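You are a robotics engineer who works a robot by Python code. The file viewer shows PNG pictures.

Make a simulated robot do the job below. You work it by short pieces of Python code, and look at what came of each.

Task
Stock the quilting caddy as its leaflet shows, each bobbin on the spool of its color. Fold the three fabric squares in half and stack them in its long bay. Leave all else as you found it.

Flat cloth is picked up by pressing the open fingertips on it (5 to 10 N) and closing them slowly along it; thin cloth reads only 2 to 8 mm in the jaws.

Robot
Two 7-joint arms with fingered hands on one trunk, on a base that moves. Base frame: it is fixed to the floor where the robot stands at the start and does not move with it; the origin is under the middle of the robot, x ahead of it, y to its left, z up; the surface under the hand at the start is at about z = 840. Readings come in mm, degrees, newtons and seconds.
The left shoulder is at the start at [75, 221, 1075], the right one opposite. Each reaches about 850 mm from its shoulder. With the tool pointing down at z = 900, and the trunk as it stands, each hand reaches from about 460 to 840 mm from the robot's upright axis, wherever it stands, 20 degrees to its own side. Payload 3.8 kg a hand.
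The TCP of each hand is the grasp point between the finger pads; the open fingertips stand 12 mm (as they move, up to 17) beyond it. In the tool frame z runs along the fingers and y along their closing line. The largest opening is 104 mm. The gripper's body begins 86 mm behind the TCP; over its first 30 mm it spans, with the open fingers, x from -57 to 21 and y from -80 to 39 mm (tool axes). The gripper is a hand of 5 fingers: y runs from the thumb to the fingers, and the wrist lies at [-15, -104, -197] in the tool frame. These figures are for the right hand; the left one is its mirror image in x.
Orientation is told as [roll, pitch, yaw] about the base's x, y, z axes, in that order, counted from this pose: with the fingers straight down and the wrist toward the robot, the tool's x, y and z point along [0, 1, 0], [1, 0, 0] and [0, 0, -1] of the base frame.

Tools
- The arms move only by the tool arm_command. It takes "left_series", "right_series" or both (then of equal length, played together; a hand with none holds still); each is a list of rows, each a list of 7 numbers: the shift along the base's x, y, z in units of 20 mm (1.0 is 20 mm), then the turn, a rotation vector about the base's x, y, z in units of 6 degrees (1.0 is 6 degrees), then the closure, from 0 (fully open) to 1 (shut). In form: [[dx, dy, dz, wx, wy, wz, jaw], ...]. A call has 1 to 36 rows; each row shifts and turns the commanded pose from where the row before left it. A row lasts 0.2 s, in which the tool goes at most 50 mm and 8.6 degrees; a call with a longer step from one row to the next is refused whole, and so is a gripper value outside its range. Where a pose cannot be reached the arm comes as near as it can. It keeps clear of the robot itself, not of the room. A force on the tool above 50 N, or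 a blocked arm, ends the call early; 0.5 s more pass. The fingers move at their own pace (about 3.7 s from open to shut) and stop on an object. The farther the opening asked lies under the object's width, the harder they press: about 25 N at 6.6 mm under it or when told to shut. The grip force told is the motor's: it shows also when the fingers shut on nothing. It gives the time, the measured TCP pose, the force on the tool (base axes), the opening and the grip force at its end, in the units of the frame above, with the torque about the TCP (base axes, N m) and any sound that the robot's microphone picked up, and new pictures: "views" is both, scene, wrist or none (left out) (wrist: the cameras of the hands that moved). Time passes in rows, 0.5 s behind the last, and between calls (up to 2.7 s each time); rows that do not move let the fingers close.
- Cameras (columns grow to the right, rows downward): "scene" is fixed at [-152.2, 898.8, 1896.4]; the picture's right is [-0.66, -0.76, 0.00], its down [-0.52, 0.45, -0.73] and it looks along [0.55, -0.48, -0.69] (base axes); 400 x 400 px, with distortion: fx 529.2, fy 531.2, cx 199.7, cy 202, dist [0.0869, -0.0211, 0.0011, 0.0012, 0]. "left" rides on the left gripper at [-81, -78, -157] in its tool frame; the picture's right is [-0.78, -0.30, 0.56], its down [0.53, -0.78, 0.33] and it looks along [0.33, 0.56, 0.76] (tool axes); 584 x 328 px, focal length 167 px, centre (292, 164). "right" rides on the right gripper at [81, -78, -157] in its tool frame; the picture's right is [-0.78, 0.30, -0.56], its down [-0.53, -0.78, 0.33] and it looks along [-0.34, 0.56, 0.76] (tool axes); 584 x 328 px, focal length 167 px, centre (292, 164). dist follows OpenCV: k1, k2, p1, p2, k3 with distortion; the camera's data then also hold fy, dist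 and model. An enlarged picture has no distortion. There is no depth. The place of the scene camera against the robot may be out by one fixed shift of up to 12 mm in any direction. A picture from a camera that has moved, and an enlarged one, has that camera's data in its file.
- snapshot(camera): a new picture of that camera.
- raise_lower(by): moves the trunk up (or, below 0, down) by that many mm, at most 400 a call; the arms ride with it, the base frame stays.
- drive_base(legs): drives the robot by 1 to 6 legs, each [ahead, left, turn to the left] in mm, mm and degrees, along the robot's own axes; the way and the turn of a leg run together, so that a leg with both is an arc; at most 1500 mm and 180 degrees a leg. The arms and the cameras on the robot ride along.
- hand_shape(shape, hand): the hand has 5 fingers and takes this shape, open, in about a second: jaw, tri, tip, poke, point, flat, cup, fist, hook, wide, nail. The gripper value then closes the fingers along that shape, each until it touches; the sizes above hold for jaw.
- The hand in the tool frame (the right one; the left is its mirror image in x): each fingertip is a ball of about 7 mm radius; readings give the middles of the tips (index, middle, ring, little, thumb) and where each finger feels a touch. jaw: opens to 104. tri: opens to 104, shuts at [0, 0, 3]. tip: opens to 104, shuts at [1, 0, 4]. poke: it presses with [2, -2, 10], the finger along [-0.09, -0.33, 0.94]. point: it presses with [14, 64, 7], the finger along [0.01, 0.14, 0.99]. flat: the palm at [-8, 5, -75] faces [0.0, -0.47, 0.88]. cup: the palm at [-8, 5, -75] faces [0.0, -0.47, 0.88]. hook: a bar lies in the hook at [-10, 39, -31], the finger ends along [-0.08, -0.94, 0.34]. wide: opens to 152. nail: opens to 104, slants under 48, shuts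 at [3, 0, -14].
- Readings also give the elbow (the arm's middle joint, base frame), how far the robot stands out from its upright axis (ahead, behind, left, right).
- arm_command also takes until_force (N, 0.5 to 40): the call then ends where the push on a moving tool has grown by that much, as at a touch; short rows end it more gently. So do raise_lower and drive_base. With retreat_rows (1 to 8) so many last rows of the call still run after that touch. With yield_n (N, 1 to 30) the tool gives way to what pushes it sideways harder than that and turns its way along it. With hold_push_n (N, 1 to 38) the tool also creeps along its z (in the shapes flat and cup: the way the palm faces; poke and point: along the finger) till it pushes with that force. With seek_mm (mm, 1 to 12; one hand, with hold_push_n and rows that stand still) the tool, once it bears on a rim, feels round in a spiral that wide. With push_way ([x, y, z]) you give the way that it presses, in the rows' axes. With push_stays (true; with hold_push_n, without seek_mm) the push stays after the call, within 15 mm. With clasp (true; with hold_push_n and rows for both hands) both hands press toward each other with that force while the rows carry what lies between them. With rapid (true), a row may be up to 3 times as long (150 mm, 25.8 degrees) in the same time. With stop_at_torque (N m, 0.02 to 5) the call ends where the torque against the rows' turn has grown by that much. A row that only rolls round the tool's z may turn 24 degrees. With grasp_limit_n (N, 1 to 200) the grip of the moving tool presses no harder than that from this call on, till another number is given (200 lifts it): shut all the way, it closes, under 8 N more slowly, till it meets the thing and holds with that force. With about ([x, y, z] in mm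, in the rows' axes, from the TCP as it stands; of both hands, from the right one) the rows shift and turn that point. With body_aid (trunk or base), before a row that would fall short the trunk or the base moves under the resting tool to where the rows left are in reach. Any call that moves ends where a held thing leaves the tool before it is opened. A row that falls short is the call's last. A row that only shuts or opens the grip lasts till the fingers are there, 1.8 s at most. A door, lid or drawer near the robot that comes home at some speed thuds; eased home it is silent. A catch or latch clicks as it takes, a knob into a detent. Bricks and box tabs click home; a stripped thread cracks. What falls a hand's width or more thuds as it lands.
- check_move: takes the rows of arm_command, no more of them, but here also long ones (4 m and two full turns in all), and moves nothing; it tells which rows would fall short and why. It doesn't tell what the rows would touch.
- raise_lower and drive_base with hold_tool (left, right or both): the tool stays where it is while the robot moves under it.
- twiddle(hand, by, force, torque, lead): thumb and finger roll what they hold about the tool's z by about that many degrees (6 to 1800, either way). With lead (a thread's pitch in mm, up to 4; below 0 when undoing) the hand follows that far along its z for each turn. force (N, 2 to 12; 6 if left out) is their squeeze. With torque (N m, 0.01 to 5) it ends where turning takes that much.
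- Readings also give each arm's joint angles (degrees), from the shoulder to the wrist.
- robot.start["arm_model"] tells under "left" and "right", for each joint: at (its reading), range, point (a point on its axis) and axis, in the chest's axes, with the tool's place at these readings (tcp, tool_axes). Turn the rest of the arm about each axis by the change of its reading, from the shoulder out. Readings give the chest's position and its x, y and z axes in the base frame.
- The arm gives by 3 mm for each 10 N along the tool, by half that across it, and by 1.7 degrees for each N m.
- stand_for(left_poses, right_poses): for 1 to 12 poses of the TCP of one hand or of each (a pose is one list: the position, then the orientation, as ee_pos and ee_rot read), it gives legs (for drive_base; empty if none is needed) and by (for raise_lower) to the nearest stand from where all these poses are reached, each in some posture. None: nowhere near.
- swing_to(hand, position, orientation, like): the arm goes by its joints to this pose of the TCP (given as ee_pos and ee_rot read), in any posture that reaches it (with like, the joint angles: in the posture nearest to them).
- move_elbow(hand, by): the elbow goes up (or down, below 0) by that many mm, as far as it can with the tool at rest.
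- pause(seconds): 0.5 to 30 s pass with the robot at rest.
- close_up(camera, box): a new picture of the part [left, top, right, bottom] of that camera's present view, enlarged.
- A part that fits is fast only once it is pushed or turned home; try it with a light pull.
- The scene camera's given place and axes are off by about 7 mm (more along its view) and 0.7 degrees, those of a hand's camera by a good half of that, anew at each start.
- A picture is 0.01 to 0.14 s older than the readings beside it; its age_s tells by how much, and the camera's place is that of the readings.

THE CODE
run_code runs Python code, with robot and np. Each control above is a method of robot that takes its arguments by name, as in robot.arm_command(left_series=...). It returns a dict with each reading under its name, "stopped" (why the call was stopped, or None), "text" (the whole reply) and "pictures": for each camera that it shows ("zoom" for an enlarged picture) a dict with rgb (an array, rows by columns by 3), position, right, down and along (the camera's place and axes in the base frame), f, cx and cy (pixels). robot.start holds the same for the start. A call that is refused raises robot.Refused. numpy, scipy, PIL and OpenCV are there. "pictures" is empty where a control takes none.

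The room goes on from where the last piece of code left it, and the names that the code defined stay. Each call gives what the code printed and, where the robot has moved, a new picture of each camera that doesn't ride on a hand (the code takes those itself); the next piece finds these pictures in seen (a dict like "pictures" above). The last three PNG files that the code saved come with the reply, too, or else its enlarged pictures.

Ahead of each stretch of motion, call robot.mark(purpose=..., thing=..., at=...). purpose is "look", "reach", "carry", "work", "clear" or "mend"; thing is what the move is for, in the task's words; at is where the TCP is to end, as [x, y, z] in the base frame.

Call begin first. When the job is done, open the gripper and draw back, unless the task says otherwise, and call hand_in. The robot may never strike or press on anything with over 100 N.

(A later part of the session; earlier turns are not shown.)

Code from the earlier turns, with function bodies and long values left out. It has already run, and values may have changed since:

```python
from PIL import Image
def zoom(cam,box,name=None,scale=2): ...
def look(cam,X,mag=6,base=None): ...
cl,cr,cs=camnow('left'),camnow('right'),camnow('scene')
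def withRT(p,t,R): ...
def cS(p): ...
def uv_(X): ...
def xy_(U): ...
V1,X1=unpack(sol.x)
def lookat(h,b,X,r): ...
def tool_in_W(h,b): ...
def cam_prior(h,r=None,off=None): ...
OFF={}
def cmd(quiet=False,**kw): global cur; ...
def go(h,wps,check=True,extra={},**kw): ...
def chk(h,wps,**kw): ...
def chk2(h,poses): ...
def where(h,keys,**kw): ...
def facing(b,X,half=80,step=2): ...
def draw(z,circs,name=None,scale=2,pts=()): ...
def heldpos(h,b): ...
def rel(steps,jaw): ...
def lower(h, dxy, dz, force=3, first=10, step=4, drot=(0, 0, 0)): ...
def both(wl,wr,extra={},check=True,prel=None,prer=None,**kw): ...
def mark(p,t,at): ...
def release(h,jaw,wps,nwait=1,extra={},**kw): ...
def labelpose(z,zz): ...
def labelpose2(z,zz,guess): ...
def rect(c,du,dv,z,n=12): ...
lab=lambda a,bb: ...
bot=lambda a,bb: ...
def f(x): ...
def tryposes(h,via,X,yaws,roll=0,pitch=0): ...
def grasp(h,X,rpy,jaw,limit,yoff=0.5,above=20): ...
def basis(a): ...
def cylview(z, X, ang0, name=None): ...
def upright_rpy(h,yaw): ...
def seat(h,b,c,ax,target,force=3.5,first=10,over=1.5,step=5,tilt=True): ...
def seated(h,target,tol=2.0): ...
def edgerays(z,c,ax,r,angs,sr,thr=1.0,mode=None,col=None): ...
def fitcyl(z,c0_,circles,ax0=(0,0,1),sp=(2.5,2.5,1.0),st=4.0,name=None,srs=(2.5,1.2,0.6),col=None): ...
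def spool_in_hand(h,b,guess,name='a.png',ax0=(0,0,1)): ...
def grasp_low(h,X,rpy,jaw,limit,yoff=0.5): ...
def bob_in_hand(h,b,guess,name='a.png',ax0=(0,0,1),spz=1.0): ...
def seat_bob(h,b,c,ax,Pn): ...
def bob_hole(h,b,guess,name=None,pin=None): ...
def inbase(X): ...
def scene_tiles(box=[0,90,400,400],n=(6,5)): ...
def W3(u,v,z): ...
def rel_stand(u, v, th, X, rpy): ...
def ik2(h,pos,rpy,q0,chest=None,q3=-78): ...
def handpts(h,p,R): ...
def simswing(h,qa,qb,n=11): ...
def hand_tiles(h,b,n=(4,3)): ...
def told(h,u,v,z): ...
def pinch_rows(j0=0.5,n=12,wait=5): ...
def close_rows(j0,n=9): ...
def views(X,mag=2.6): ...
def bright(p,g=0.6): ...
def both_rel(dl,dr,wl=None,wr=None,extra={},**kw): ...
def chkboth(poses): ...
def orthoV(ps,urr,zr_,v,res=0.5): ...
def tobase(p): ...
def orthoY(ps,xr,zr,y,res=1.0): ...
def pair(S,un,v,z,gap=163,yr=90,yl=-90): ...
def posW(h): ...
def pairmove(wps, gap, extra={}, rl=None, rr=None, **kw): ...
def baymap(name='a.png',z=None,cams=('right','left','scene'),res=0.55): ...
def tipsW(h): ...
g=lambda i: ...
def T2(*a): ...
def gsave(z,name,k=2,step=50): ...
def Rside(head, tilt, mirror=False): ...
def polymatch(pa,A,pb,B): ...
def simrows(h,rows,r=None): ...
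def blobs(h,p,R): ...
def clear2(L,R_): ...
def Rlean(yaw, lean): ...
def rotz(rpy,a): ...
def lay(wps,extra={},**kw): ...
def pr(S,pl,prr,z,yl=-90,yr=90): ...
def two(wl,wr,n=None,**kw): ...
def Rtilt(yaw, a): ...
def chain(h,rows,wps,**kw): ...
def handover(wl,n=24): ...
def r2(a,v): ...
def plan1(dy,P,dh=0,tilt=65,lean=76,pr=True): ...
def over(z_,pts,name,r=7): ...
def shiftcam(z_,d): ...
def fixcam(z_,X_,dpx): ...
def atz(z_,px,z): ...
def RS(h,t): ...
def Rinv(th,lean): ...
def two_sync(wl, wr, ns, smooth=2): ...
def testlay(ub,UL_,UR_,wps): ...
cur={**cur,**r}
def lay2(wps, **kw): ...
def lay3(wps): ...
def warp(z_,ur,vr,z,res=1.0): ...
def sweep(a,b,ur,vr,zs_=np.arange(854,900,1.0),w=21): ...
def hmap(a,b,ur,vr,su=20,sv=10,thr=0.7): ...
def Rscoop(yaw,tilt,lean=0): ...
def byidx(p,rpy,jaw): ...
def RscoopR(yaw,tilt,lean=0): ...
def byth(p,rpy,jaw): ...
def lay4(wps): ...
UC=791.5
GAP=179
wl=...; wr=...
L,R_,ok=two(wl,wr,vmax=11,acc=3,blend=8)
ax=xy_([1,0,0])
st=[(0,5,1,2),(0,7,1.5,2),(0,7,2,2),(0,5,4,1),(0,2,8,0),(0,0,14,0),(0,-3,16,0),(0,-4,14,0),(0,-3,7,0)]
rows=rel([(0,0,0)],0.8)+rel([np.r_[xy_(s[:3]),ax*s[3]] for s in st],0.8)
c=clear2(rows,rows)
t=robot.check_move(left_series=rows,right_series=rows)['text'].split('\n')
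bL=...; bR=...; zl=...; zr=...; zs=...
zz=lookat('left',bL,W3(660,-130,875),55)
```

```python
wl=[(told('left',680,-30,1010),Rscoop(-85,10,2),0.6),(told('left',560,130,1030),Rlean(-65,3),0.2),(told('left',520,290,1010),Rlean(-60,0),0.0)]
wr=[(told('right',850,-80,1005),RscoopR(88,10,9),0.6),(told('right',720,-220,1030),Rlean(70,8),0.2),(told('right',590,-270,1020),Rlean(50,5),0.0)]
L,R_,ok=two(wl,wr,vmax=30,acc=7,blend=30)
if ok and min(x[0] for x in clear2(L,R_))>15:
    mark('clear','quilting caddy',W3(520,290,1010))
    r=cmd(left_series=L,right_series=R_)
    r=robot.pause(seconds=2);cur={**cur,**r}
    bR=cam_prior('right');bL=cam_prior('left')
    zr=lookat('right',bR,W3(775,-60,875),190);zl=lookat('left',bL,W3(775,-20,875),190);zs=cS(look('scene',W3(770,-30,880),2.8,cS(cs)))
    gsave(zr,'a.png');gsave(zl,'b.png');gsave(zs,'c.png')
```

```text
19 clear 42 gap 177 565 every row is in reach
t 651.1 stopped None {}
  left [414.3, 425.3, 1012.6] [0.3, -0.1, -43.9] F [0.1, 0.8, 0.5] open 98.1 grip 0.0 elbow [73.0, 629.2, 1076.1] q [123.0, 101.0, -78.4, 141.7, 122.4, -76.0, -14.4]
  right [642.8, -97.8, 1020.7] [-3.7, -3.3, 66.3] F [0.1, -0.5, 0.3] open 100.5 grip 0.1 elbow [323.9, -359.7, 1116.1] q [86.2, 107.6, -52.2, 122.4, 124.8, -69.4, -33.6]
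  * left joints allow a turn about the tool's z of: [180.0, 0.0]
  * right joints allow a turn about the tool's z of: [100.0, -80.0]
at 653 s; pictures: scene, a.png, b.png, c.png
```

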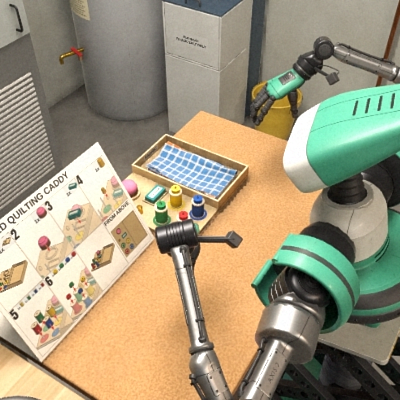

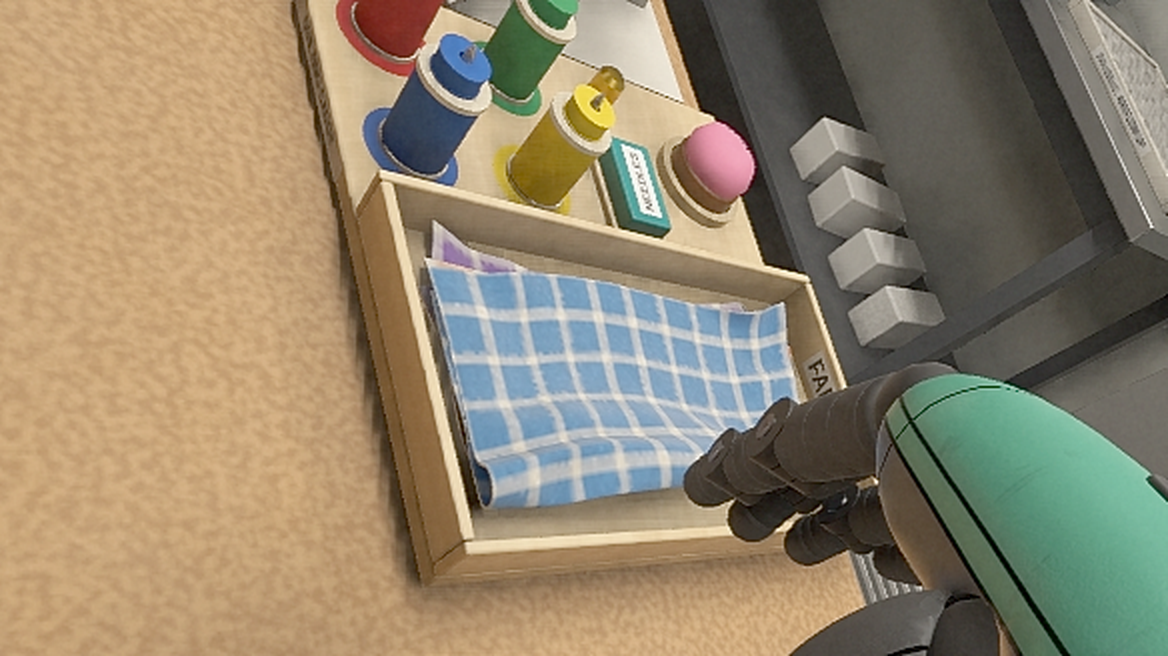

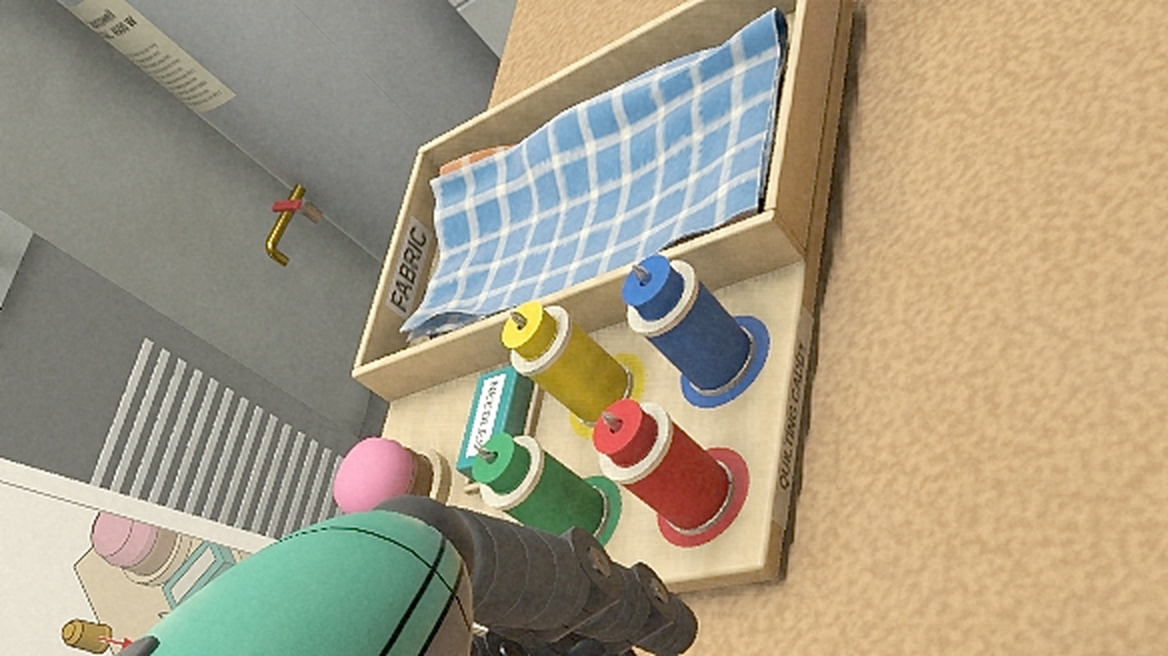

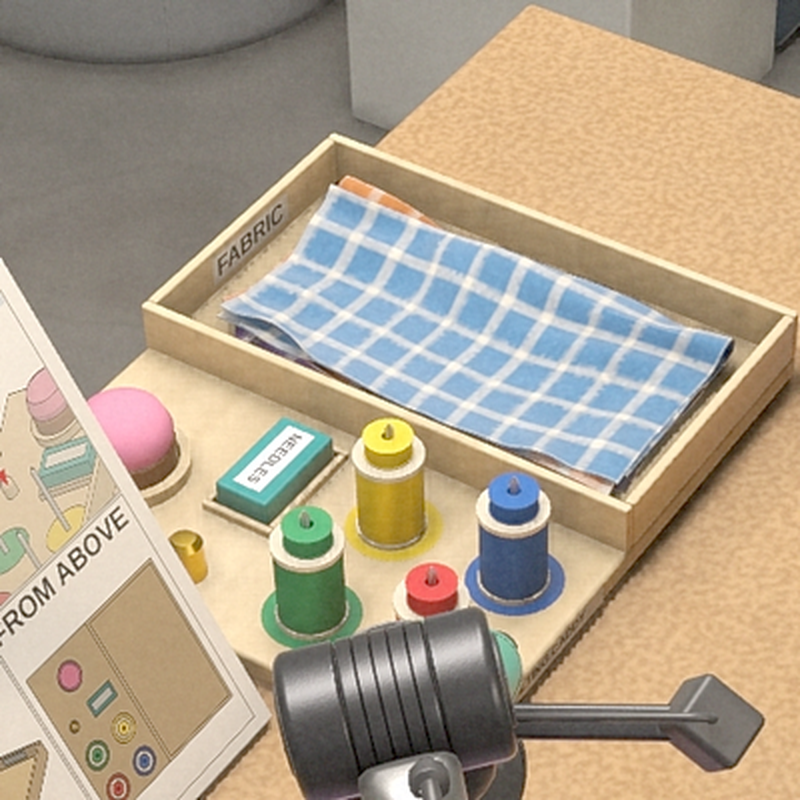

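```python
a=np.asarray(robot.start['pictures']['scene']['rgb']);b=np.asarray(robot.snapshot(camera='scene')['pictures']['scene']['rgb'])
Image.fromarray(np.hstack([a,b])).resize((1600,800),Image.LANCZOS).save('a.png')
gsave(lookat('right',bR,W3(810,60,870),95),'b.png')
gsave(withRT(zoom('scene',[0,140,170,360]),*V1['s']),'c.png')
```

```text
at 653 s; pictures: a.png, b.png, c.png
```

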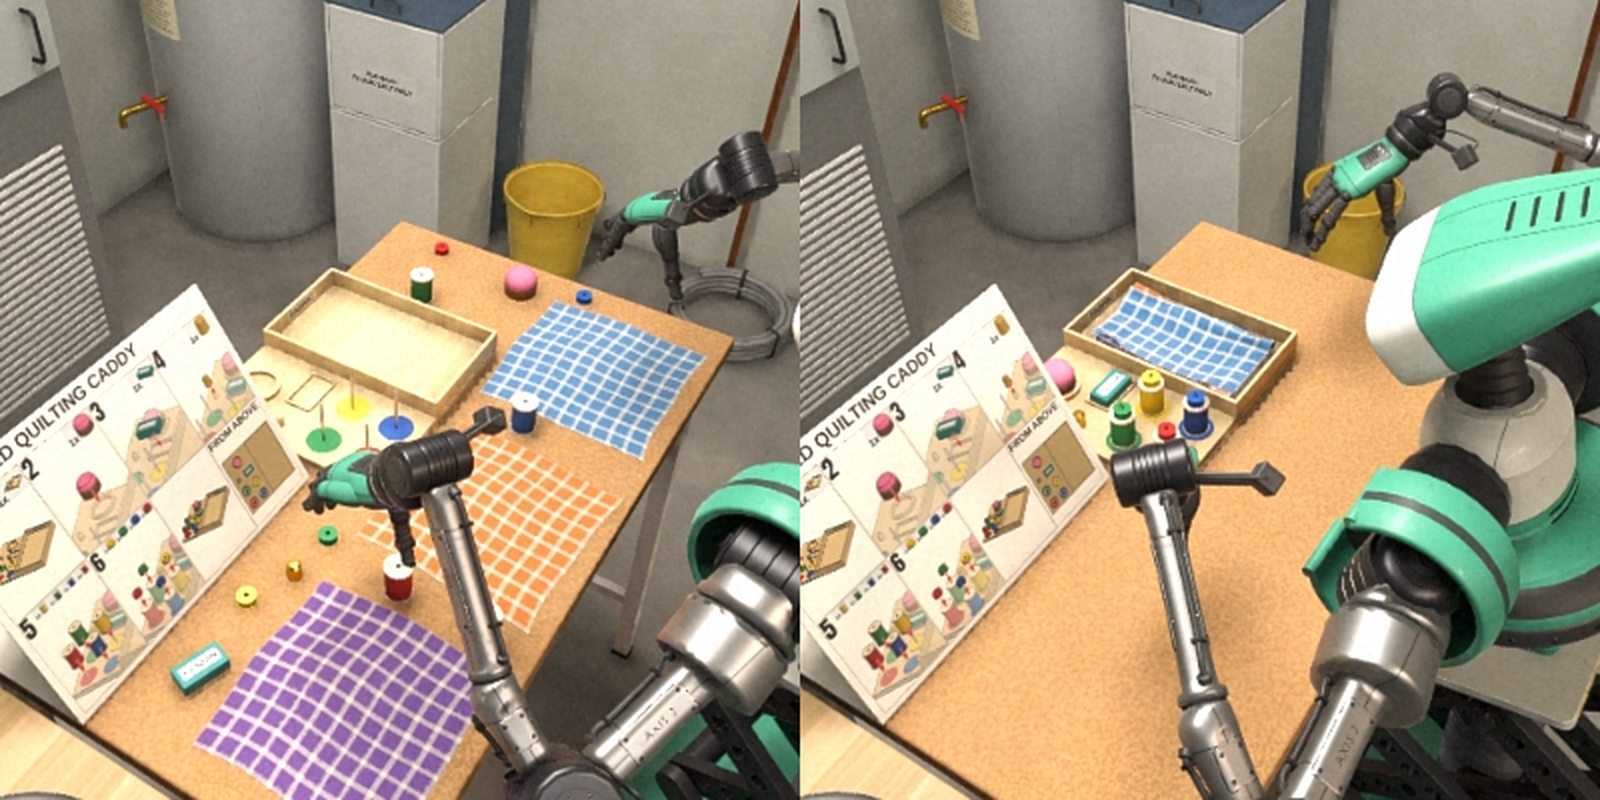

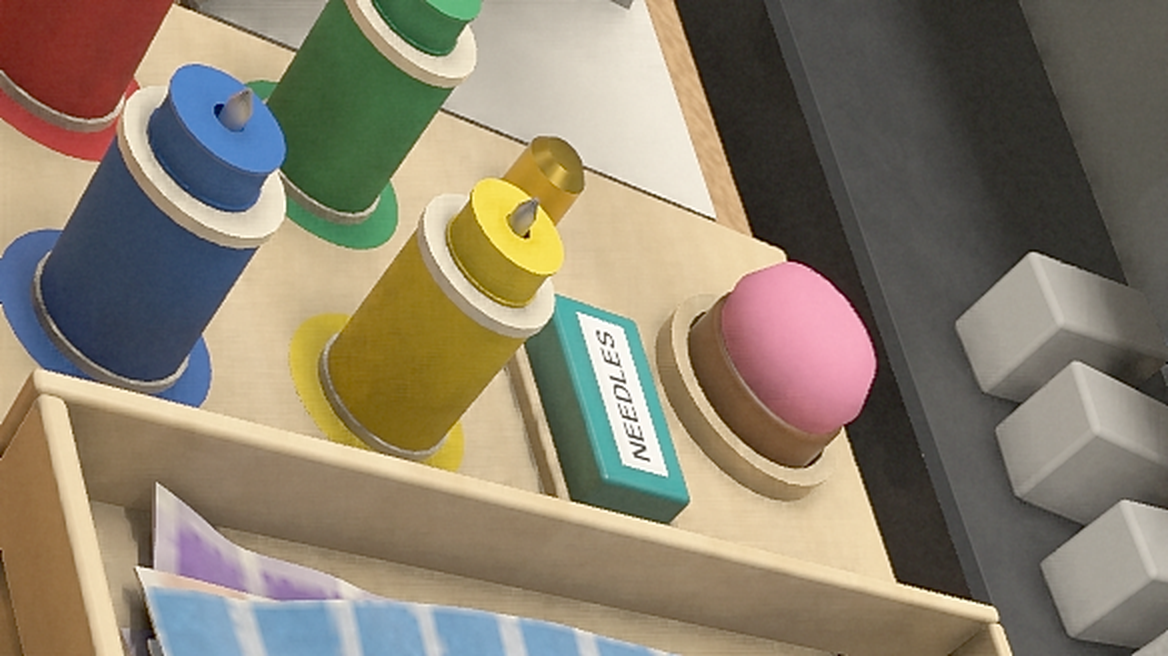

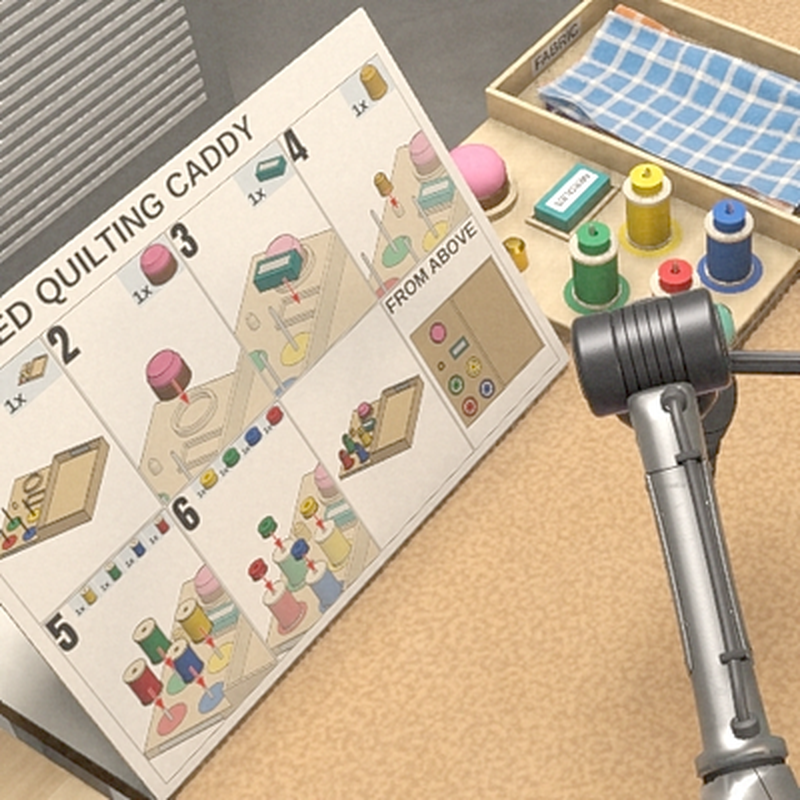

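Request:
hand_in()

```text
Handed in.
```

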